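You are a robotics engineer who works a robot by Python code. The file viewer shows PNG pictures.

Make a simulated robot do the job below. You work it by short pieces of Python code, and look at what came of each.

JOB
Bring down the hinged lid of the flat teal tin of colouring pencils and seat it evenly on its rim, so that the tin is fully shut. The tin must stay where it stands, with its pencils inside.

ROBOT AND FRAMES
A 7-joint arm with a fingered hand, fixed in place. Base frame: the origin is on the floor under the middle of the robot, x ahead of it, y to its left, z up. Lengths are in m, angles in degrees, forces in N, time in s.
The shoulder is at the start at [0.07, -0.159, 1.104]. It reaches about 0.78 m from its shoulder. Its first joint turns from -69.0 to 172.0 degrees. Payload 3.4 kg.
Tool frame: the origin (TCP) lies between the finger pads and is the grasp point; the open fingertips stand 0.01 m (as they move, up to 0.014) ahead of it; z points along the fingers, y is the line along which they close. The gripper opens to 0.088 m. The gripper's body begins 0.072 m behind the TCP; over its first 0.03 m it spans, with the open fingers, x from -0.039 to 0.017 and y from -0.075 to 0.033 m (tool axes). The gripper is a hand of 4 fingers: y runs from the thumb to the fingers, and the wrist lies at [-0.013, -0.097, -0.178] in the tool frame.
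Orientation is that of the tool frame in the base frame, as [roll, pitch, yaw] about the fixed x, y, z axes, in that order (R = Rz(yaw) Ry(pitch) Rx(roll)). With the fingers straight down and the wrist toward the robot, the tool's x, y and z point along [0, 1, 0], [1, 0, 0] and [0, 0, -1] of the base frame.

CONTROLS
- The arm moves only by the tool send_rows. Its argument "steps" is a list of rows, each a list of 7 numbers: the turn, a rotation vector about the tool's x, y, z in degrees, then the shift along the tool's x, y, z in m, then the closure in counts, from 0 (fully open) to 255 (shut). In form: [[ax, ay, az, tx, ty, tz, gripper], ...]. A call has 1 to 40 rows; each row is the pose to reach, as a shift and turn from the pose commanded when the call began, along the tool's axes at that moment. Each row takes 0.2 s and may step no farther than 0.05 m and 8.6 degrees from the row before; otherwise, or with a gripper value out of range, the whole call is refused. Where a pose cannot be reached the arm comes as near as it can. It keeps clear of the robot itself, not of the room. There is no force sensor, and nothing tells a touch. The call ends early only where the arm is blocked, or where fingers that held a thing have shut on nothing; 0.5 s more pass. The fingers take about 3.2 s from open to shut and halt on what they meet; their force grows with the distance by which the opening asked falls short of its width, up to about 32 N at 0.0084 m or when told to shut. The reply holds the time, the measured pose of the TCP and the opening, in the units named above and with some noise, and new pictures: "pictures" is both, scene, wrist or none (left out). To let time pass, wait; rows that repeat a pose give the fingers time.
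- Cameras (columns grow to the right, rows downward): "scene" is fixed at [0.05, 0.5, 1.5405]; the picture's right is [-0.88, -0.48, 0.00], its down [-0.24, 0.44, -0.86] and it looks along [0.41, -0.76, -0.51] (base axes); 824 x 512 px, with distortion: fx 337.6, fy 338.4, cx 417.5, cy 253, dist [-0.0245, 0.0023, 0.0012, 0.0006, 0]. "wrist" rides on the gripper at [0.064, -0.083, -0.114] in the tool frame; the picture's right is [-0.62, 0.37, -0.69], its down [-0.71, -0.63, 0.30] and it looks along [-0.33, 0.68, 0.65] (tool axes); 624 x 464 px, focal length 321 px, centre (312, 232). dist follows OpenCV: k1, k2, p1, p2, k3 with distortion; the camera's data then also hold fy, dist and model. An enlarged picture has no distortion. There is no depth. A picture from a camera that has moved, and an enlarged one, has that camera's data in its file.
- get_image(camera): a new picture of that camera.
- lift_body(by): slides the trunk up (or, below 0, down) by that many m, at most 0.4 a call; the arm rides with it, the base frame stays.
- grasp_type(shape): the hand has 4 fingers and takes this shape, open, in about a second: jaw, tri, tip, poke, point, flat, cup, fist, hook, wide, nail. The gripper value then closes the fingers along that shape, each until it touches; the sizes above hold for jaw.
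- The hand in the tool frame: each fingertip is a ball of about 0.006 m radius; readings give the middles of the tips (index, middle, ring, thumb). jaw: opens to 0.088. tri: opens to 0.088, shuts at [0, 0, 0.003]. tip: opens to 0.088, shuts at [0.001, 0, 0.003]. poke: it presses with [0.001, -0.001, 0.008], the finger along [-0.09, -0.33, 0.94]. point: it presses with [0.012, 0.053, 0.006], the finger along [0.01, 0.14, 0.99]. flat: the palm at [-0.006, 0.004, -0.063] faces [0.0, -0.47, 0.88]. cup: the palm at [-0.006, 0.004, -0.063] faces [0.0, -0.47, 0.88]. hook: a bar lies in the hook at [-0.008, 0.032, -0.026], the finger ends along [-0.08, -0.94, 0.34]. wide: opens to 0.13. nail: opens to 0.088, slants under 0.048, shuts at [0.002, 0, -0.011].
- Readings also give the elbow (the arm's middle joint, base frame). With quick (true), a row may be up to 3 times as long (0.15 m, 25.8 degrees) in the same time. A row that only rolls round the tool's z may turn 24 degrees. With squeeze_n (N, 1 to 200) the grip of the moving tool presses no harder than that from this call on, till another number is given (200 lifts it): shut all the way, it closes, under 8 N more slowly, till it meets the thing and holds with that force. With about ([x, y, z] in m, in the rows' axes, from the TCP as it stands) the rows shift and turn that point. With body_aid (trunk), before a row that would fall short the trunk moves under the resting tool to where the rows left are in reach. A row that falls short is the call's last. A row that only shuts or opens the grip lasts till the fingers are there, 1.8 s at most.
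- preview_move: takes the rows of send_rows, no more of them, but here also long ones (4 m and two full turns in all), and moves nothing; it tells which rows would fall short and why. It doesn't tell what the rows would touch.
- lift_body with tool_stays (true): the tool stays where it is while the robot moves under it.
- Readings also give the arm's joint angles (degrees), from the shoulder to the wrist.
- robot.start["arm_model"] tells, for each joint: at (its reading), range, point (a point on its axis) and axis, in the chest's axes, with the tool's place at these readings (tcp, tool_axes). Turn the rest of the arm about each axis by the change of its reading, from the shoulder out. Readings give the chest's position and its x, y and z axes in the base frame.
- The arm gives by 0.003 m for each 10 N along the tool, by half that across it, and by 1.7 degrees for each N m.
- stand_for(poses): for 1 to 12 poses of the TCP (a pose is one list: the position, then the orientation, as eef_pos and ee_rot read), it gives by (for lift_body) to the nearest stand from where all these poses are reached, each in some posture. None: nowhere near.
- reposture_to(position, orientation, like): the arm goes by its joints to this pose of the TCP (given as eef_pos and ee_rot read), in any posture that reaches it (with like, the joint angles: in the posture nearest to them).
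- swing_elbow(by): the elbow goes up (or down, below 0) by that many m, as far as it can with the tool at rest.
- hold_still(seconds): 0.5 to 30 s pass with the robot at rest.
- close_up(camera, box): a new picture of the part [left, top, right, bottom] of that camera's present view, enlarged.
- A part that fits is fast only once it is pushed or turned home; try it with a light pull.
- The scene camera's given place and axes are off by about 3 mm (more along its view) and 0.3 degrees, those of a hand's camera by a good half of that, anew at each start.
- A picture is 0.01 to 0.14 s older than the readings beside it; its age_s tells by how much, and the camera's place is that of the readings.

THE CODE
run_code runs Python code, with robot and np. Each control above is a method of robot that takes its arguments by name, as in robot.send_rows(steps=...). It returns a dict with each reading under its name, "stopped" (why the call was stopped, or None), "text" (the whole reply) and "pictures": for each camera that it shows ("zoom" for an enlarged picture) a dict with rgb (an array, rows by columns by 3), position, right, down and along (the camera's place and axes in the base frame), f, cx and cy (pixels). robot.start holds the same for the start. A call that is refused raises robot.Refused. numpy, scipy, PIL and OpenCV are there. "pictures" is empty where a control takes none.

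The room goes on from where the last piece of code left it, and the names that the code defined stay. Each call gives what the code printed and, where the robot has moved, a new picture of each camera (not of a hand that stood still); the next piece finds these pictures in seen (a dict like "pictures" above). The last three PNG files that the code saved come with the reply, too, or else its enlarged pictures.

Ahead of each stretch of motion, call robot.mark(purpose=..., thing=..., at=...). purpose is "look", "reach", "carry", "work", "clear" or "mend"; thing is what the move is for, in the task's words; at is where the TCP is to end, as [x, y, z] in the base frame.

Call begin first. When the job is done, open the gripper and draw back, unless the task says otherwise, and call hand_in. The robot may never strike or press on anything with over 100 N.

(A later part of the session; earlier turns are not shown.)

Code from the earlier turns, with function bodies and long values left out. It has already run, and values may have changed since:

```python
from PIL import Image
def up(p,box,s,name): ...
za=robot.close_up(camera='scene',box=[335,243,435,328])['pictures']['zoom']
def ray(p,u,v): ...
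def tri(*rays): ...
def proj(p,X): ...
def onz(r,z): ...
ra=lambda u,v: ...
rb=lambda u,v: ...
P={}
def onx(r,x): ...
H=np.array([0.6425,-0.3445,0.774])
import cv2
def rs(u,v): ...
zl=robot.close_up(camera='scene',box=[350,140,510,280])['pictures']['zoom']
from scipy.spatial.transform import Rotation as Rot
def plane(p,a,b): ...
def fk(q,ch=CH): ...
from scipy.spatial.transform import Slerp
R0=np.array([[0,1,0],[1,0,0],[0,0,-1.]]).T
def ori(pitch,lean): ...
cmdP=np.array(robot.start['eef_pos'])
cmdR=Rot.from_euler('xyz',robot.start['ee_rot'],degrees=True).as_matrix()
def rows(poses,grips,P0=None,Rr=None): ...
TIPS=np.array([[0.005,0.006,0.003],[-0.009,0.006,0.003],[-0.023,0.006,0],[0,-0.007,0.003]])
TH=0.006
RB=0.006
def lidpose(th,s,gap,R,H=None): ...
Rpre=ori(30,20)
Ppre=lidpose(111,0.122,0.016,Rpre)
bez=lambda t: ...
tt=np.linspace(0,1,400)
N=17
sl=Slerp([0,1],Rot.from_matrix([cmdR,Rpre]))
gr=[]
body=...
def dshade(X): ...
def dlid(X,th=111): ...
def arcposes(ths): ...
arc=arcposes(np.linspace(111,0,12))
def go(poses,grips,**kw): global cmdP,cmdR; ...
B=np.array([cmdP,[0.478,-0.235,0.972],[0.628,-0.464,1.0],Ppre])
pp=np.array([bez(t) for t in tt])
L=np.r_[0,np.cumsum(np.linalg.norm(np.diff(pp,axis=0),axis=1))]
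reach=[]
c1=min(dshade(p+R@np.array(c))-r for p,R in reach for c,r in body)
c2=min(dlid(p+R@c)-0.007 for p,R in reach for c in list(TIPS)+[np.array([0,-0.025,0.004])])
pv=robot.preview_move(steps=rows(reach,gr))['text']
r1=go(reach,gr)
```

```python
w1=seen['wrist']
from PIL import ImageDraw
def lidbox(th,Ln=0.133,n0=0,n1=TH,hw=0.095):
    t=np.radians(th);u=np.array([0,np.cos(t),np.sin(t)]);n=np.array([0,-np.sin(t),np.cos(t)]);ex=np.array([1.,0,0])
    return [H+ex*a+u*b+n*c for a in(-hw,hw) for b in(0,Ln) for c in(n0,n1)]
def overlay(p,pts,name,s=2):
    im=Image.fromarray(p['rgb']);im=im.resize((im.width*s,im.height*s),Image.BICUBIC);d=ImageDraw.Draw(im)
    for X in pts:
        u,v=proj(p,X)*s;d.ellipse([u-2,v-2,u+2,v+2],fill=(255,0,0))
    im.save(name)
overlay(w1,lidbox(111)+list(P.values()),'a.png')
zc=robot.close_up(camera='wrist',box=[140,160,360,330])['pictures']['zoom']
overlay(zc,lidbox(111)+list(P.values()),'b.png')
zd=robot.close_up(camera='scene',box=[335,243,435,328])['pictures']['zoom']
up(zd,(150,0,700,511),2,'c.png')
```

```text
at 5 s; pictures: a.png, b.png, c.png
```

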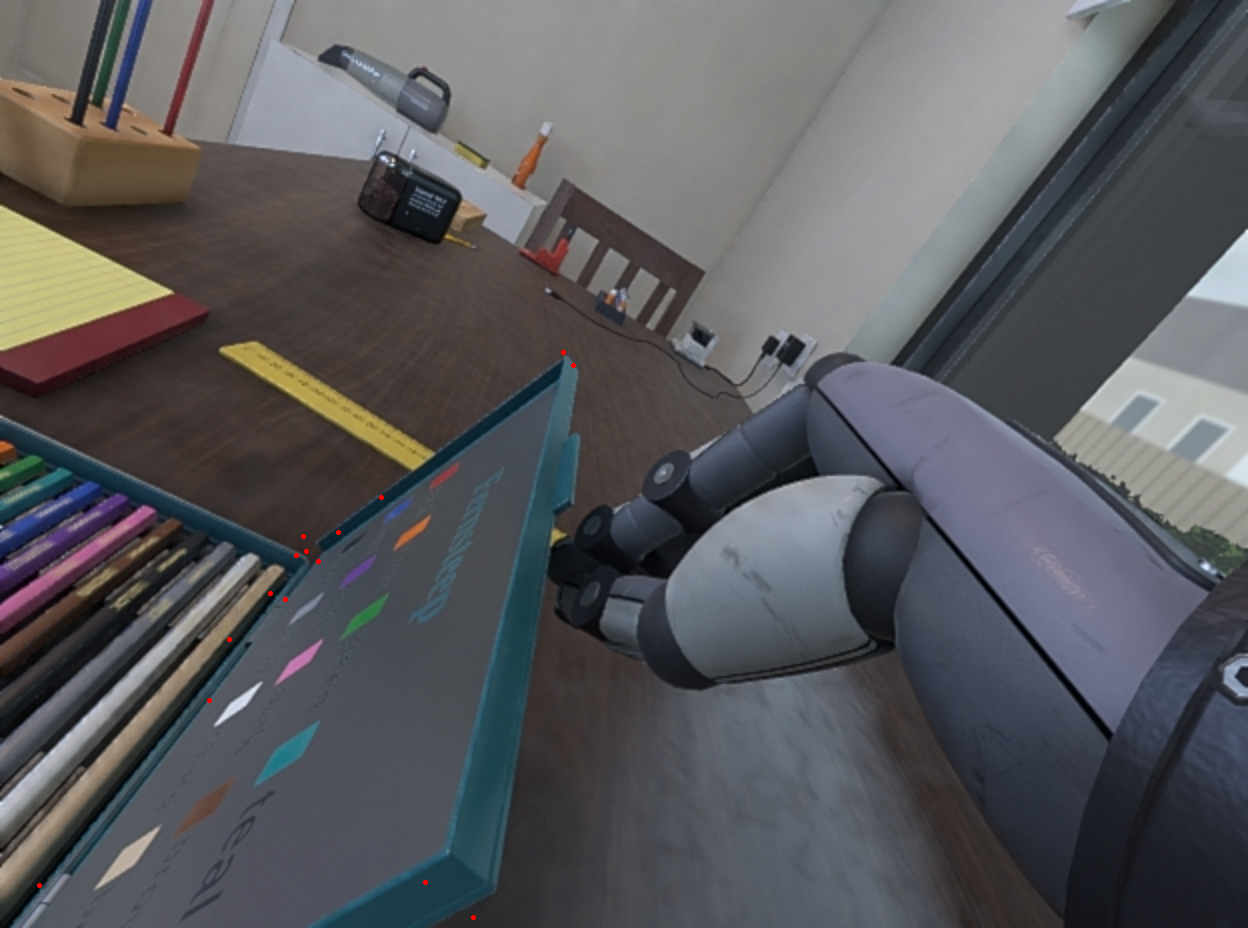

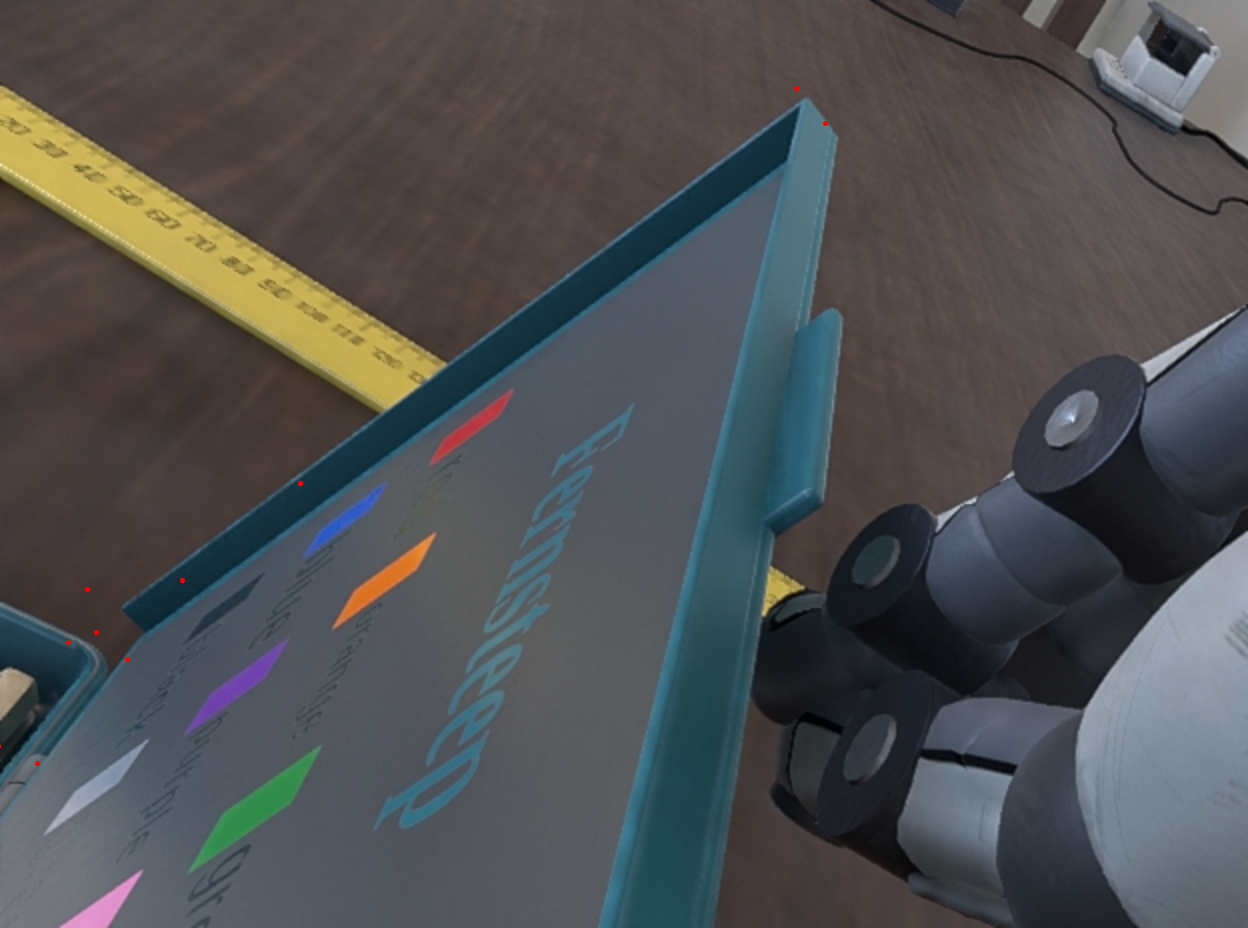

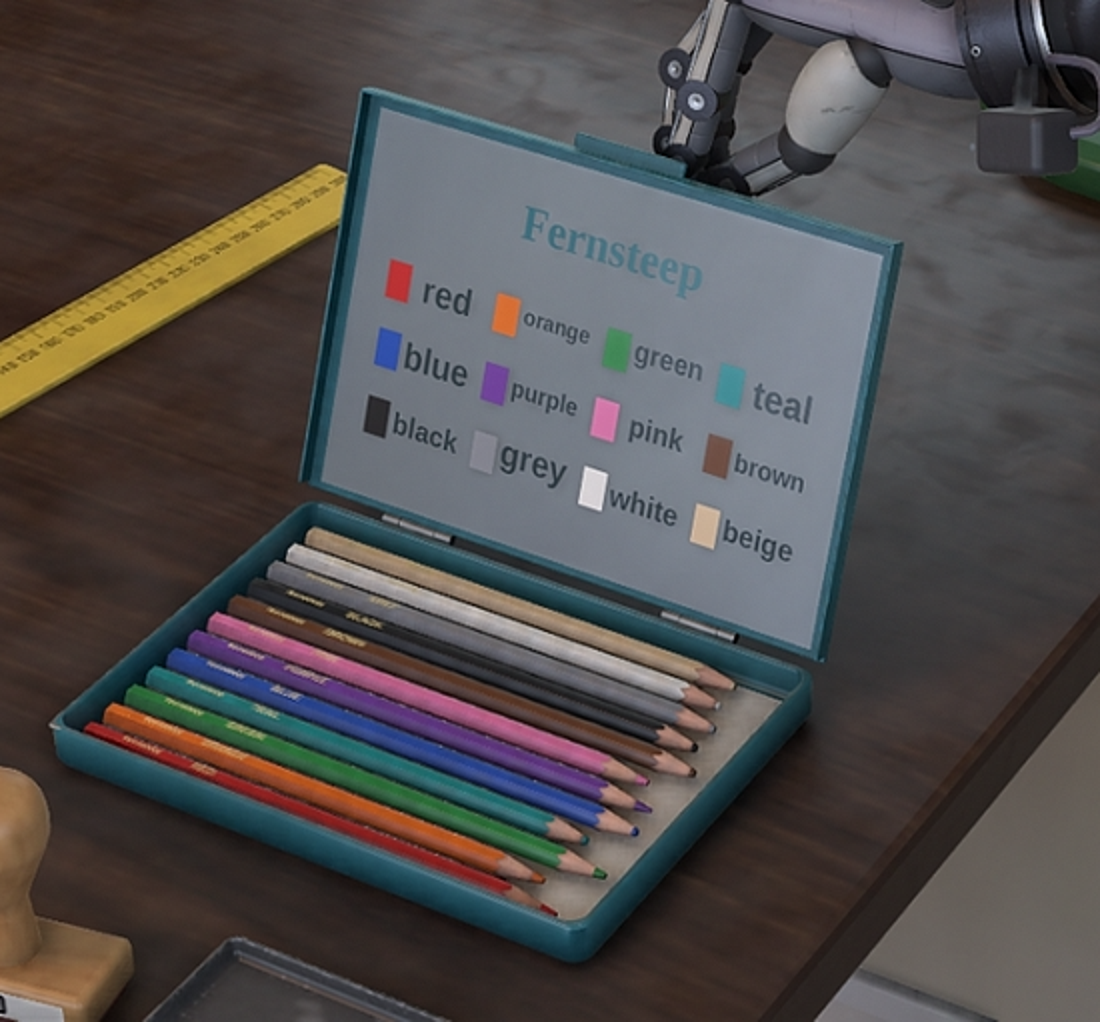

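```python
rw=lambda u,v:ray(w1,u/2,v/2)
rc=lambda u,v:ray(zc,u/2,v/2)
obs={'black':[ra(377,416),rb(734,389),rc(225,607)],'blue':[ra(388,349),rb(794,393),rc(345,520)],'grey':[ra(484,452),rb(690,482),rc(97,787)],'white':[ra(593,489),rb(642,584),rw(238,704)],
'lidLB':[ra(301,481),rb(682,330),rc(123,607)],'h1a':[ra(383,517),rb(644,402),rc(38,760)],'h2a':[ra(662,615),rb(514,657),rw(62,878)],
'TL':[ra(362,89),rc(805,98)],'TLb':[ra(372,87),rc(837,135)],'TR':[ra(893,245),rw(447,851)],'TRb':[ra(904,242),rw(496,890)],
'red':[ra(399,281),rc(472,427)],'teal':[ra(731,386),rw(288,753)],'beige':[ra(705,526),rw(128,858)],'tabL':[ra(578,133),rc(832,310)],'tabR':[ra(686,165),rc(812,490)]}
Q={}
for k,r in obs.items():
    Q[k],e=tri(*r);print(k,Q[k],np.round(e,4),tri(*r[1:]) if len(r)==3 else '')
```

```text
black [ 0.7199 -0.3597  0.7998] [0.0014 0.0015 0.0008] (array([ 0.7227, -0.3599,  0.798 ]), [0.0003273950344311238, 0.0003273950344311761])
blue [ 0.7199 -0.3681  0.8205] [0.0014 0.0016 0.0007] (array([ 0.7228, -0.3684,  0.8187]), [0.0002871036471175275, 0.00028710364711739014])
grey [ 0.679  -0.3597  0.7996] [0.0017 0.0016 0.0011] (array([ 0.6818, -0.3599,  0.7977]), [0.0004820568353854171, 0.0004820568353855527])
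white [ 0.6383 -0.3596  0.7994] [0.0019 0.0014 0.0013] (array([ 0.6407, -0.3597,  0.7976]), [0.0005656855822579883, 0.0005656855822578469])
lidLB [ 0.7414 -0.345   0.7763] [0.0015 0.0015 0.0009] (array([ 0.7442, -0.3452,  0.7746]), [0.00030750945572894723, 0.0003075094557289492])
h1a [ 0.7118 -0.3481  0.7703] [0.0015 0.0013 0.001 ] (array([ 0.7142, -0.3482,  0.7687]), [0.00041646418453190746, 0.0004164641845321257])
h2a [ 0.6066 -0.3476  0.7699] [0.0019 0.001  0.0013] (array([ 0.6081, -0.3474,  0.7689]), [0.00038765617325056884, 0.0003876561732505704])
TL [ 0.7403 -0.3941  0.8971] [0.0002 0.0002] 
TLb [ 0.741  -0.4002  0.8947] [0.0001 0.0001] 
TR [ 0.5484 -0.393   0.8988] [0.0015 0.0015] 
TRb [ 0.5481 -0.3989  0.8966] [0.0015 0.0015] 
red [ 0.7186 -0.377   0.842 ] [0.0005 0.0005] 
teal [ 0.5963 -0.3769  0.8424] [0.0015 0.0015] 
beige [ 0.597  -0.3602  0.7998] [0.0015 0.0015] 
tabL [ 0.6629 -0.4003  0.8999] [0.0001 0.0001] 
tabR [ 0.6233 -0.3997  0.9006] [0.0004 0.0004]
at 5 s; pictures: none, as the robot has not moved
```

```python
H=np.array([0.645,-0.348,0.769]);TH=0.0015
TIPS=np.array(r1['fingertips'])
def arcpose(th,gap=0):
    f=np.clip(th/117,0,1);R=ori(6+24*f,20*f-3*(1-f))
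    return lidpose(th,0.120+0.005*f,gap,R),R
print(arcpose(117)[0],cmdP)
ths1=[116,113.5,110,106,102,99]
ths2=[96,91,84,76,67,58,49,40,32,24,17,11,7,4]
a1=[arcpose(t) for t in ths1];a2=[arcpose(t) for t in ths2]
pv=robot.preview_move(steps=rows(a1+a2+[arcpose(0,-0.005)],[255]*21))['text'];print(pv);assert 'every row is in reach' in pv
robot.mark(purpose='work',thing='hinged lid of the teal tin',at=arcpose(0)[0].tolist())
r2=go(a1,[255]*len(a1))
zd=robot.close_up(camera='scene',box=[335,243,435,328])['pictures']['zoom']
up(zd,(150,0,700,511),2,'c.png')
```

```text
[ 0.6449 -0.4174  0.8765] [ 0.6414 -0.4189  0.8758]
every row is in reach
fingertips at the last pose, as now bent (base frame): [[0.646, -0.228, 0.773], [0.648, -0.243, 0.773], [0.648, -0.257, 0.778], [0.641, -0.236, 0.775]]
clock: 6.7
eef_pos: [0.6434, -0.3825, 0.8917]
ee_rot: [153.5, -16.5, 89.8]
opening: 0.0
shape: jaw
fingertips: [[0.0067, 0.0005, 0.0024], [-0.009, 0.0012, 0.0041], [-0.0225, 0.0026, -0.0003], [-0.002, -0.0038, 0.0013]]
joint angles: [96.8, 67.0, 59.6, 72.0, -24.3, -6.1, -39.2]
elbow: [0.2025, -0.4076, 1.1066]
joints allow a turn about the tool's z of: [0.0, -50.0]
trunk travel left (down, up): [-0.727, 0.113]
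chest position: [0.0002, -0.0022, 1.1052]
chest axes: [[1.0, 0.0, -0.0006], [0.0, 1.0, 0.0019], [0.0006, -0.0019, 1.0]]
commanded [ 0.6451 -0.3809  0.8906] [153.6923 -16.4615  90.    ] stopped None
at 7 s; pictures: scene, wrist, c.png
```

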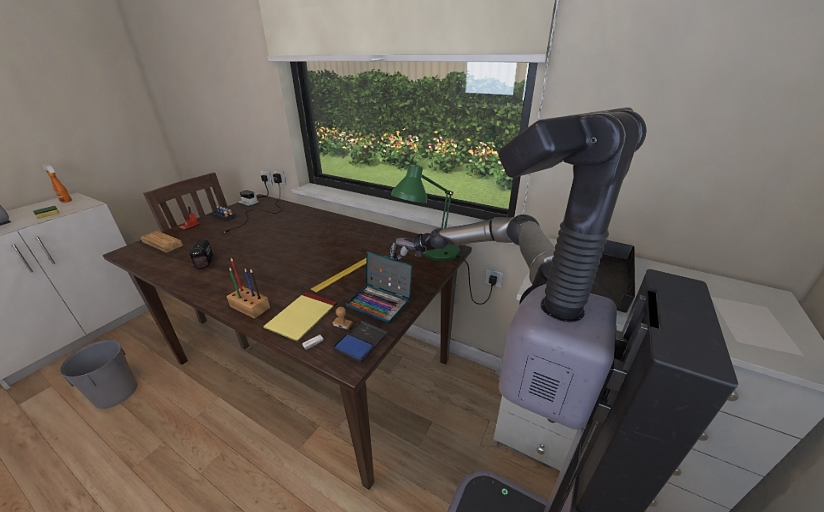

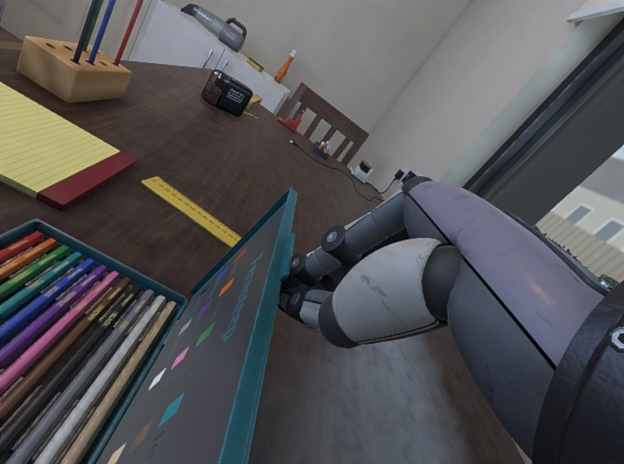

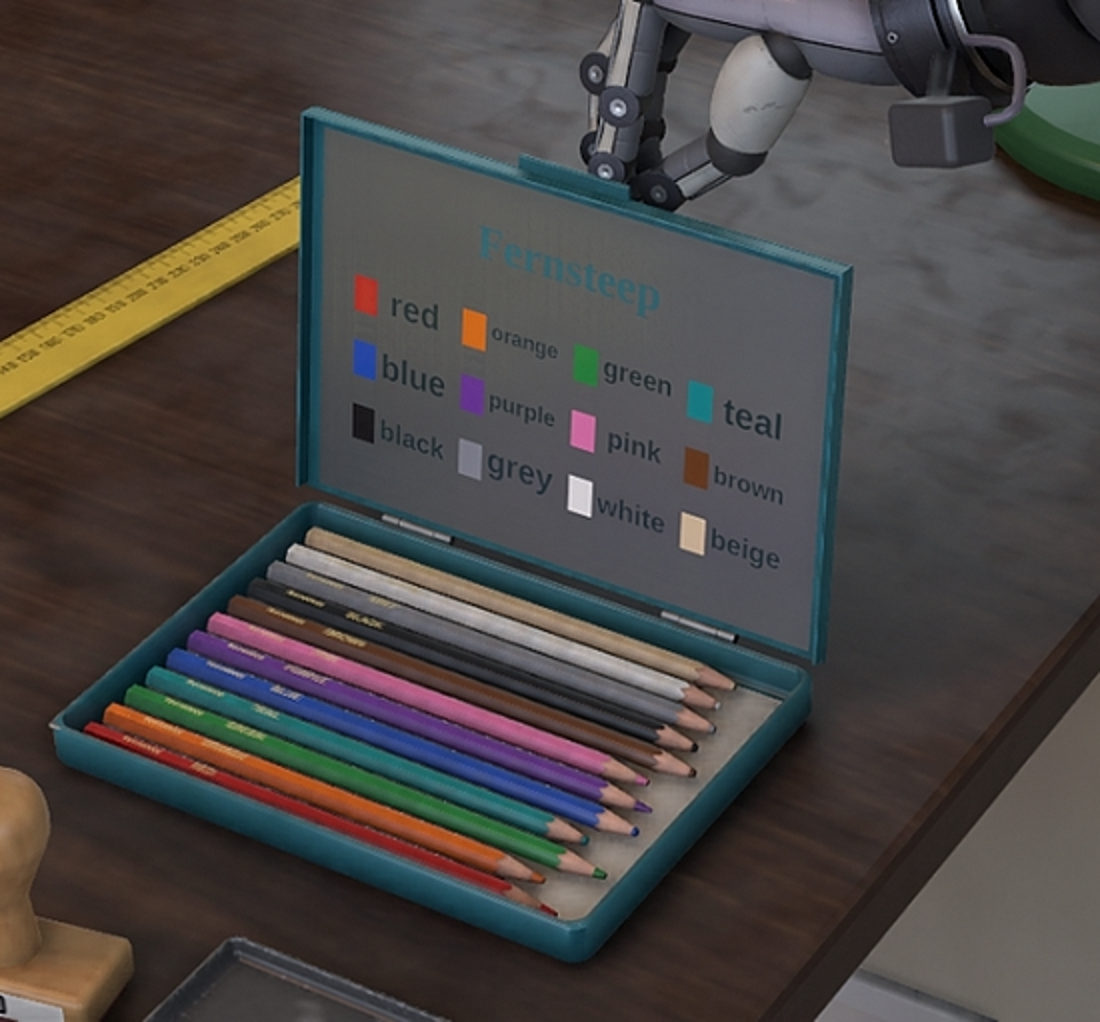

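```python
w2=seen['wrist']
r3=go(a2,[255]*len(a2))
zd=robot.close_up(camera='scene',box=[335,243,435,328])['pictures']['zoom']
up(zd,(150,0,700,511),2,'c.png')
```

```text
clock: 9.9
eef_pos: [0.645, -0.2343, 0.7896]
ee_rot: [173.1, 2.3, 89.8]
opening: 0.0
shape: jaw
fingertips: [[0.0071, 0.0012, 0.0037], [-0.0089, 0.0023, 0.0029], [-0.0225, 0.0026, -0.0003], [-0.002, -0.0038, 0.0013]]
joint angles: [111.2, 16.2, 4.8, 75.6, -0.9, 8.0, -17.4]
elbow: [0.3319, -0.2359, 1.1779]
joints allow a turn about the tool's z of: [40.0, -70.0]
trunk travel left (down, up): [-0.727, 0.113]
chest position: [0.0012, -0.0007, 1.1062]
chest axes: [[1.0, 0.0, -0.0011], [0.0, 1.0, 0.001], [0.0011, -0.001, 1.0]]
commanded [ 0.6458 -0.2343  0.7877] [173.1795   2.2137  90.    ] stopped None
at 10 s; pictures: scene, wrist, c.png
```

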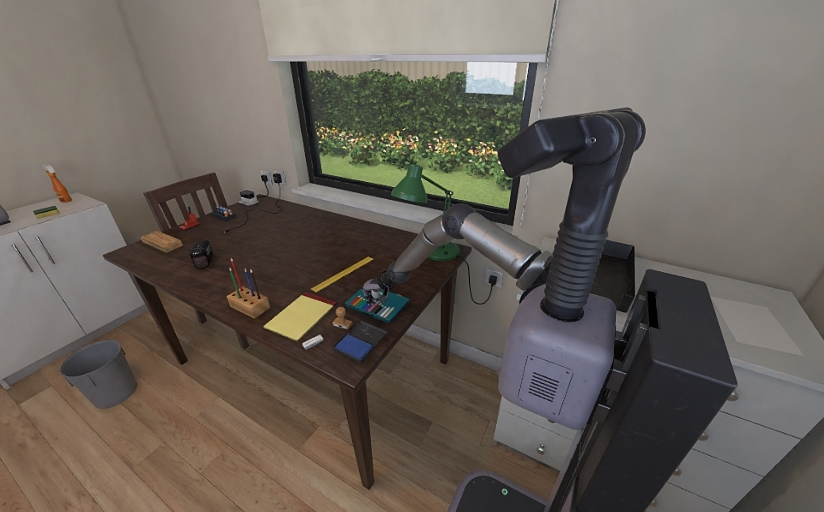

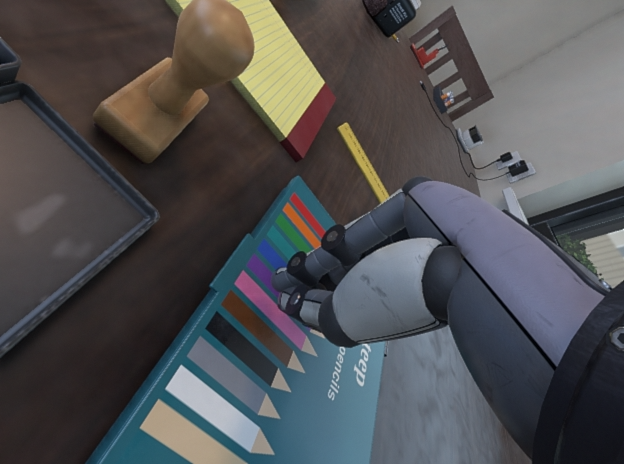

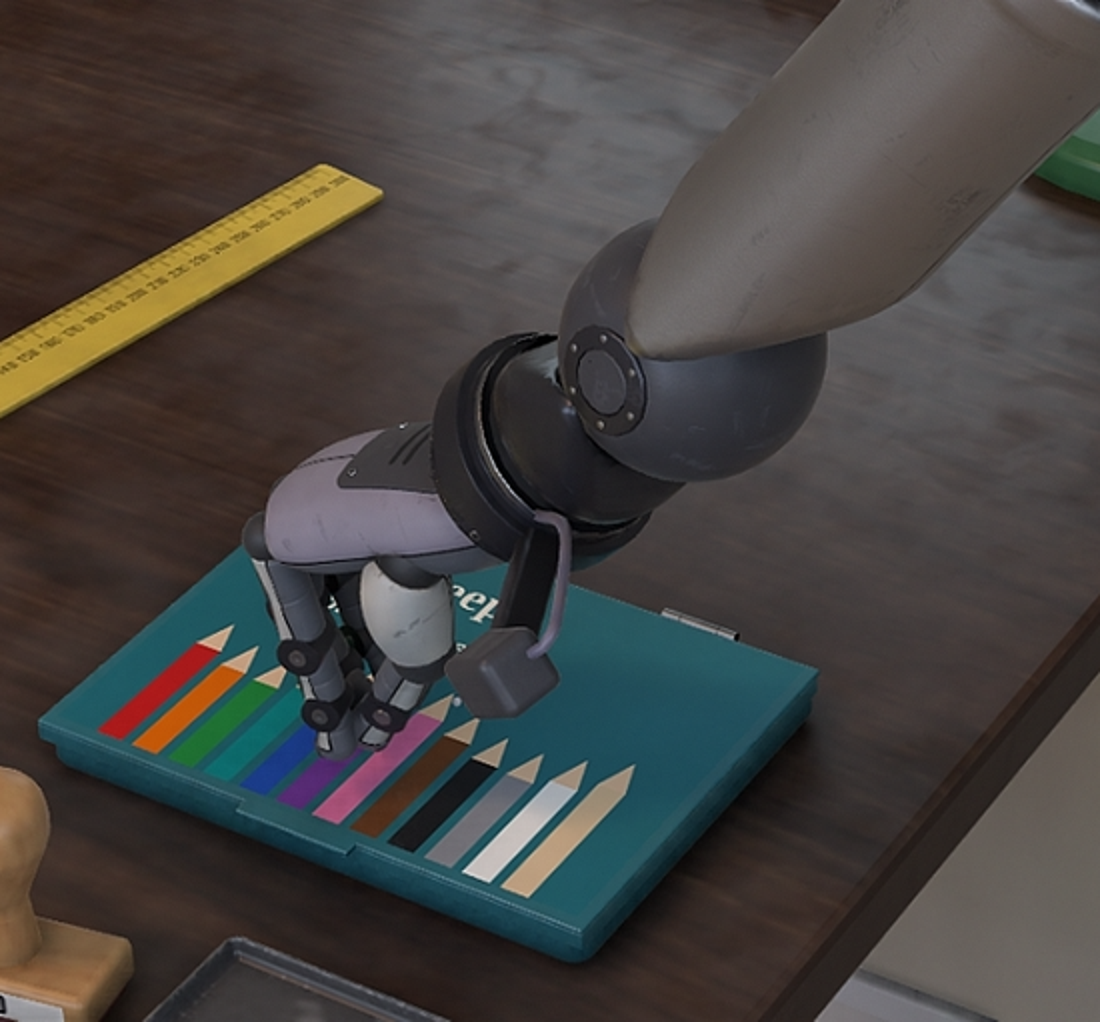

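```python
w3=seen['wrist'];zd3=zd
ze3=robot.close_up(camera='wrist',box=[170,160,350,320])['pictures']['zoom']
up(ze3,(0,0,624,464),2,'a.png')
zf3=robot.close_up(camera='scene',box=[340,288,415,328])['pictures']['zoom']
up(zf3,(0,0,824,511),2,'b.png')
print(tri(ra(39,720),ray(w3,299,176)), onx(ra(582,936),0.549),onx(ra(818,669),0.549))
```

```text
(array([ 0.7364, -0.2095,  0.7745]), [0.000502436362309972, 0.0005024363623098077]) [ 0.549  -0.2155  0.7664] [ 0.549  -0.3483  0.7694]
at 10 s; pictures: a.png, b.png
```

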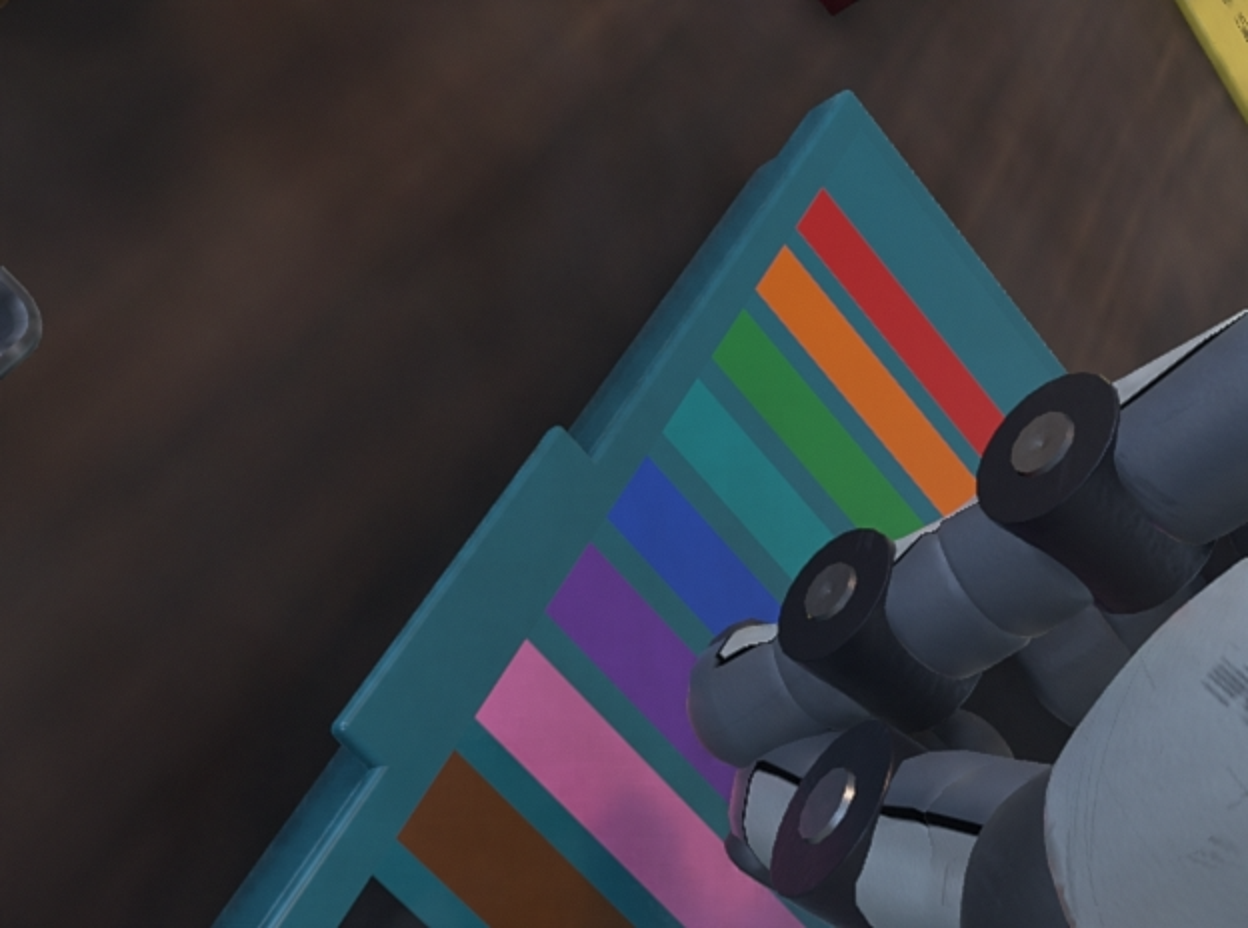

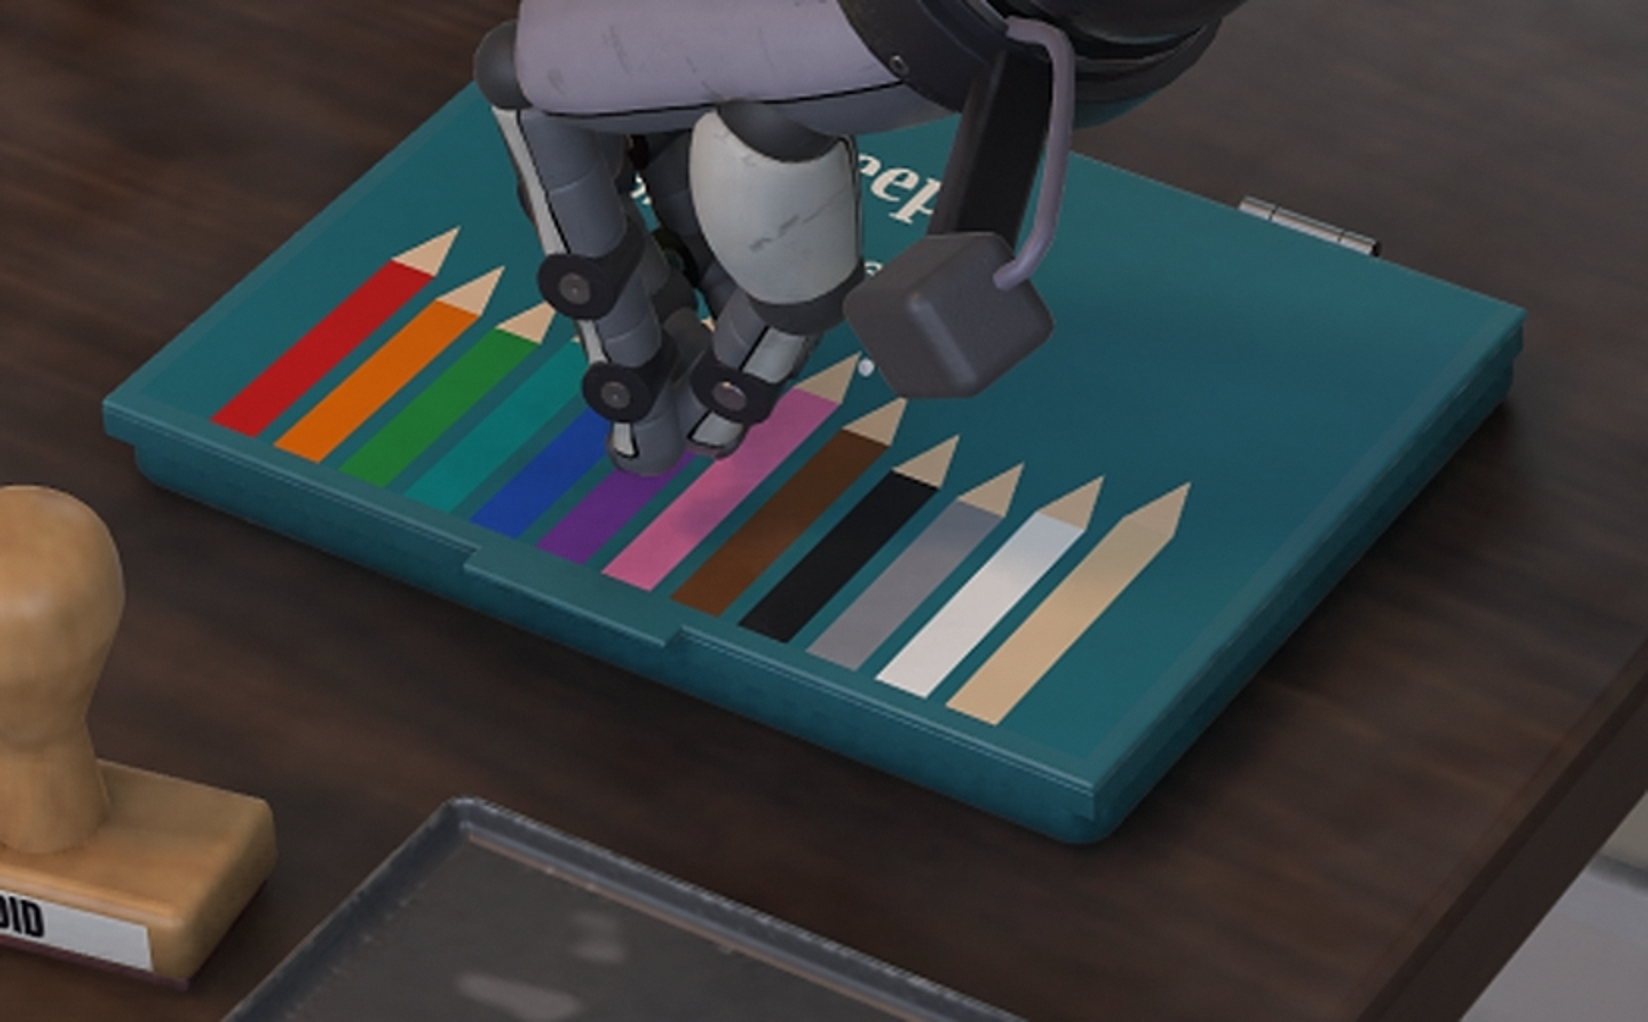

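```python
Rp=cmdR.copy()
pr=[(np.array([0.6455,y,z]),Rp) for y,z in[(-0.2325,0.783),(-0.2315,0.779),(-0.2315,0.776),(-0.2315,0.7735)]]
robot.mark(purpose='work',thing='hinged lid of the teal tin',at=pr[-1][0].tolist())
r4=go(pr,[255]*4)
zf4=robot.close_up(camera='scene',box=[340,288,415,328])['pictures']['zoom']
up(zf4,(0,0,824,511),2,'b.png')
```

```text
clock: 11.3
eef_pos: [0.6454, -0.2308, 0.7761]
ee_rot: [173.0, 2.3, 89.8]
opening: 0.0
shape: jaw
fingertips: [[0.0046, -0.0046, 0.002], [-0.0097, 0.0017, 0.0026], [-0.0225, 0.0026, -0.0003], [-0.0027, 0.0021, -0.001]]
joint angles: [108.6, 15.8, 5.5, 73.8, -0.9, 8.8, -17.2]
elbow: [0.335, -0.2298, 1.1636]
joints allow a turn about the tool's z of: [30.0, -60.0]
trunk travel left (down, up): [-0.727, 0.113]
chest position: [0.0007, -0.0004, 1.1062]
chest axes: [[1.0, 0.0001, -0.0006], [-0.0001, 1.0, 0.0008], [0.0006, -0.0008, 1.0]]
commanded [ 0.6455 -0.2315  0.7735] [173.1795   2.2137  90.    ] stopped None
at 11 s; pictures: scene, wrist, b.png
```

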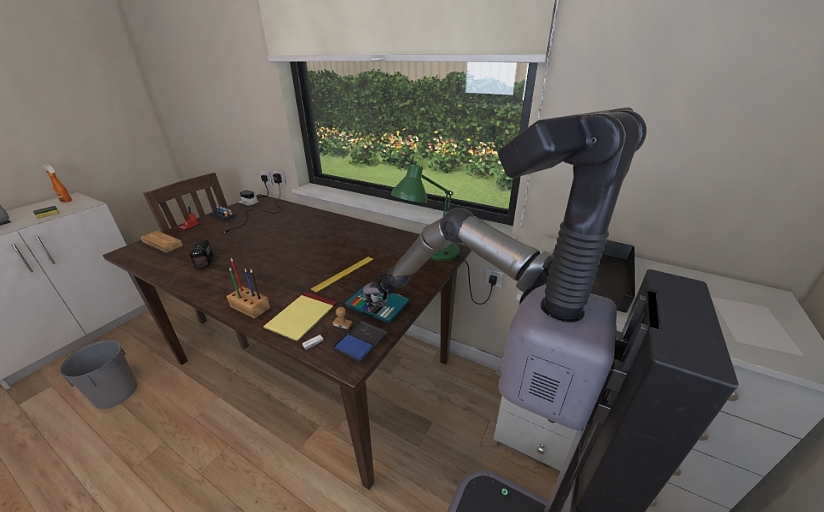

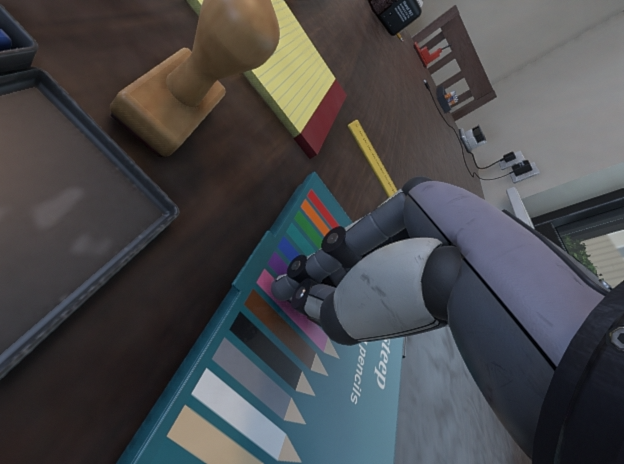

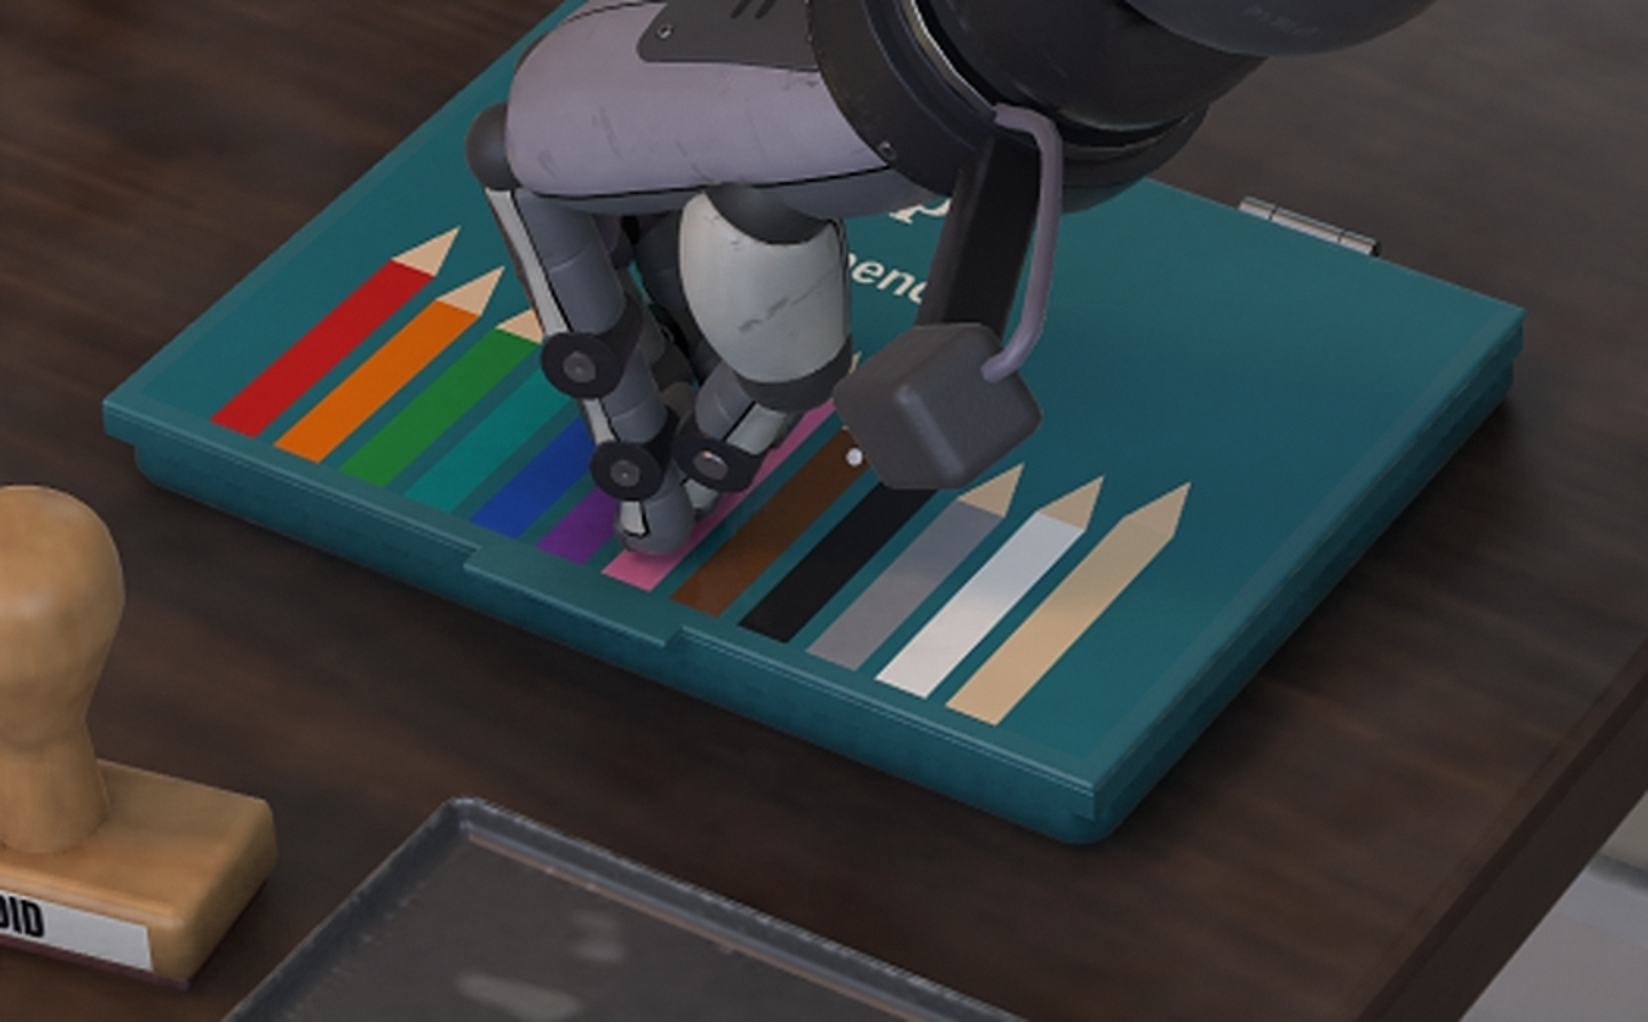

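```python
from scipy.ndimage import map_coordinates,gaussian_filter
def edge(p,a,b,w=4,chan=lambda im:im[...,1]+im[...,2]-2*im[...,0]):
    im=gaussian_filter(chan(p['rgb'].astype(float)),0.8);a=np.array(a,float);b=np.array(b,float)
    d=(b-a)/np.linalg.norm(b-a);n=np.array([-d[1],d[0]]);out=[];ss=np.linspace(-w,w,81)
    for t in np.linspace(0,1,120):
        c=a+(b-a)*t;q=c+ss[:,None]*n;v=map_coordinates(im,[q[:,1],q[:,0]],order=3);g=np.gradient(v)**4
        out.append(c+n*(ss@g)/g.sum())
    out=np.array(out)+0.5;m=out.mean(0);_,sv,vt=np.linalg.svd(out-m)
    return plane(p,m-100*vt[0],m+100*vt[0]),sv[1]/np.sqrt(len(out))
def yawof(n):
    d=np.cross(n,[0,0,1]);d/=np.linalg.norm(d);return d*np.sign(d[np.argmax(abs(d))])
A=lambda u,v:(150+u/2,v/2)
E={'body left rim':edge(za,A(75,703),A(285,517)),'body right bottom':edge(zf4,(1140/2,808/2),(1490/2,413/2)),
'lid left':edge(zf4,(125/2,384/2),(550/2,19/2)),'lid back':edge(zf4,(1160/2,184/2),(1510/2,305/2)),'body front bottom':edge(zf4,(180/2,492/2),(1040/2,835/2))}
for k,(n,e) in E.items():print(k,round(e,2),yawof(n))
for ref in('body left rim','body right bottom'):
    d=yawof(E[ref][0]);n=E['lid left'][0];print('lid angle vs',ref,np.degrees(np.arctan(-(n@d)/n[2])))
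# lid top corners, on the planes of the lid's sides, scene camera only
rf=lambda u,v:ray(zf4,u/2,v/2)
print(onx(rf(1095,785),0.5485),onx(rf(1526,311),0.5485))
# shift of the print between resting and pressed
g3=cv2.cvtColor(zf3['rgb'],cv2.COLOR_RGB2GRAY).astype(np.float32)[270:400,400:600];g4=cv2.cvtColor(zf4['rgb'],cv2.COLOR_RGB2GRAY).astype(np.float32)[270:400,400:600]
print(cv2.phaseCorrelate(g3,g4),zf4['f'])
im=np.clip((zf4['rgb']/255.)**0.55*300,0,255).astype(np.uint8)
Image.fromarray(im).crop((480,120,800,440)).resize((1120,1120),Image.BICUBIC).save('a.png')
```

```text
body left rim 0.1 [-0.0026  1.      0.    ]
body right bottom 0.14 [-0.0008  1.      0.    ]
lid left 0.36 [ 0.0021  1.     -0.    ]
lid back 0.48 [ 1.     -0.0051  0.    ]
body front bottom 0.1 [ 1.     -0.0036  0.    ]
lid angle vs body left rim 0.2944134712766587
lid angle vs body right bottom 0.18556787596072277
[ 0.5485 -0.2153  0.7683] [ 0.5485 -0.3483  0.7686]
((0.016043700822109486, 0.5463787796929722), 1.0116564258999294) 3700.3
at 11 s; pictures: a.png
```

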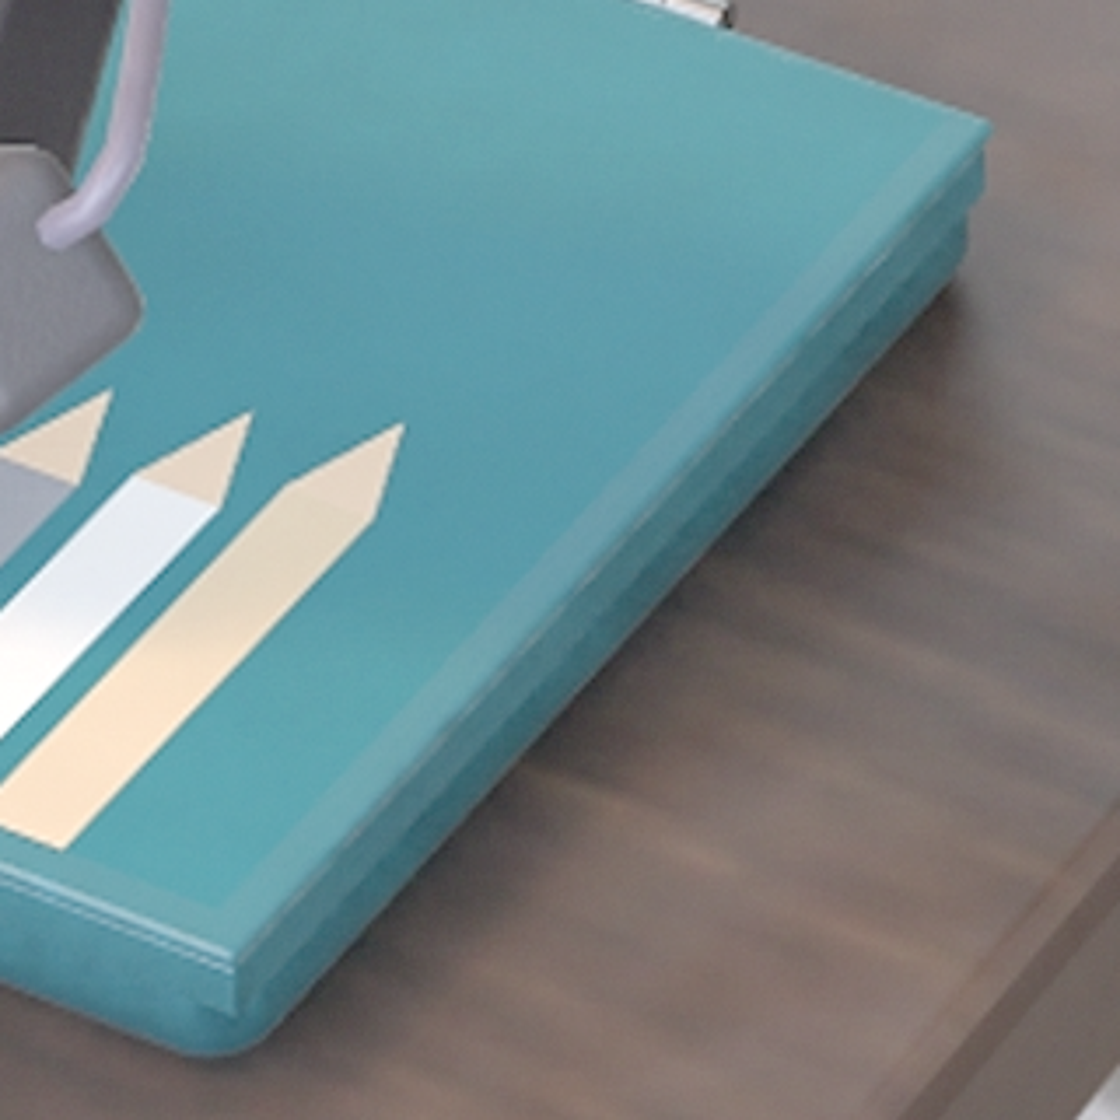

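```python
pr=[(np.array([0.6455,-0.2315,z]),Rp) for z in(0.7712,0.7695)]
robot.mark(purpose='work',thing='hinged lid of the teal tin',at=pr[-1][0].tolist())
r5=go(pr,[255]*2)
zf5=robot.close_up(camera='scene',box=[340,288,415,328])['pictures']['zoom']
up(zf5,(0,0,824,511),2,'b.png')
G=lambda p:cv2.cvtColor(p['rgb'],cv2.COLOR_RGB2GRAY).astype(np.float32)[272:400,400:600]
print(cv2.phaseCorrelate(G(zf3),G(zf4)),cv2.phaseCorrelate(G(zf3),G(zf5)))
```

```text
clock: 12.4
eef_pos: [0.6453, -0.2305, 0.7763]
ee_rot: [172.5, 2.4, 89.8]
opening: 0.0
shape: jaw
fingertips: [[0.0085, -0.0029, 0.0011], [-0.0097, 0.0017, 0.0026], [-0.0225, 0.0026, -0.0003], [-0.0011, 0.0055, -0.0011]]
joint angles: [108.5, 15.7, 5.4, 74.0, -0.9, 9.5, -17.2]
elbow: [0.335, -0.2298, 1.1636]
joints allow a turn about the tool's z of: [30.0, -70.0]
trunk travel left (down, up): [-0.727, 0.113]
chest position: [0.0003, -0.001, 1.1049]
chest axes: [[1.0, 0.0001, 0.0001], [-0.0001, 1.0, 0.0008], [-0.0001, -0.0008, 1.0]]
commanded [ 0.6455 -0.2315  0.7695] [173.1795   2.2137  90.    ] stopped None
((0.014583761649859639, 0.007530777554578094), 1.00303028896451) ((0.0673838063084844, 0.12944015444788448), 1.0641514760255815)
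at 12 s; pictures: scene, wrist, b.png
```

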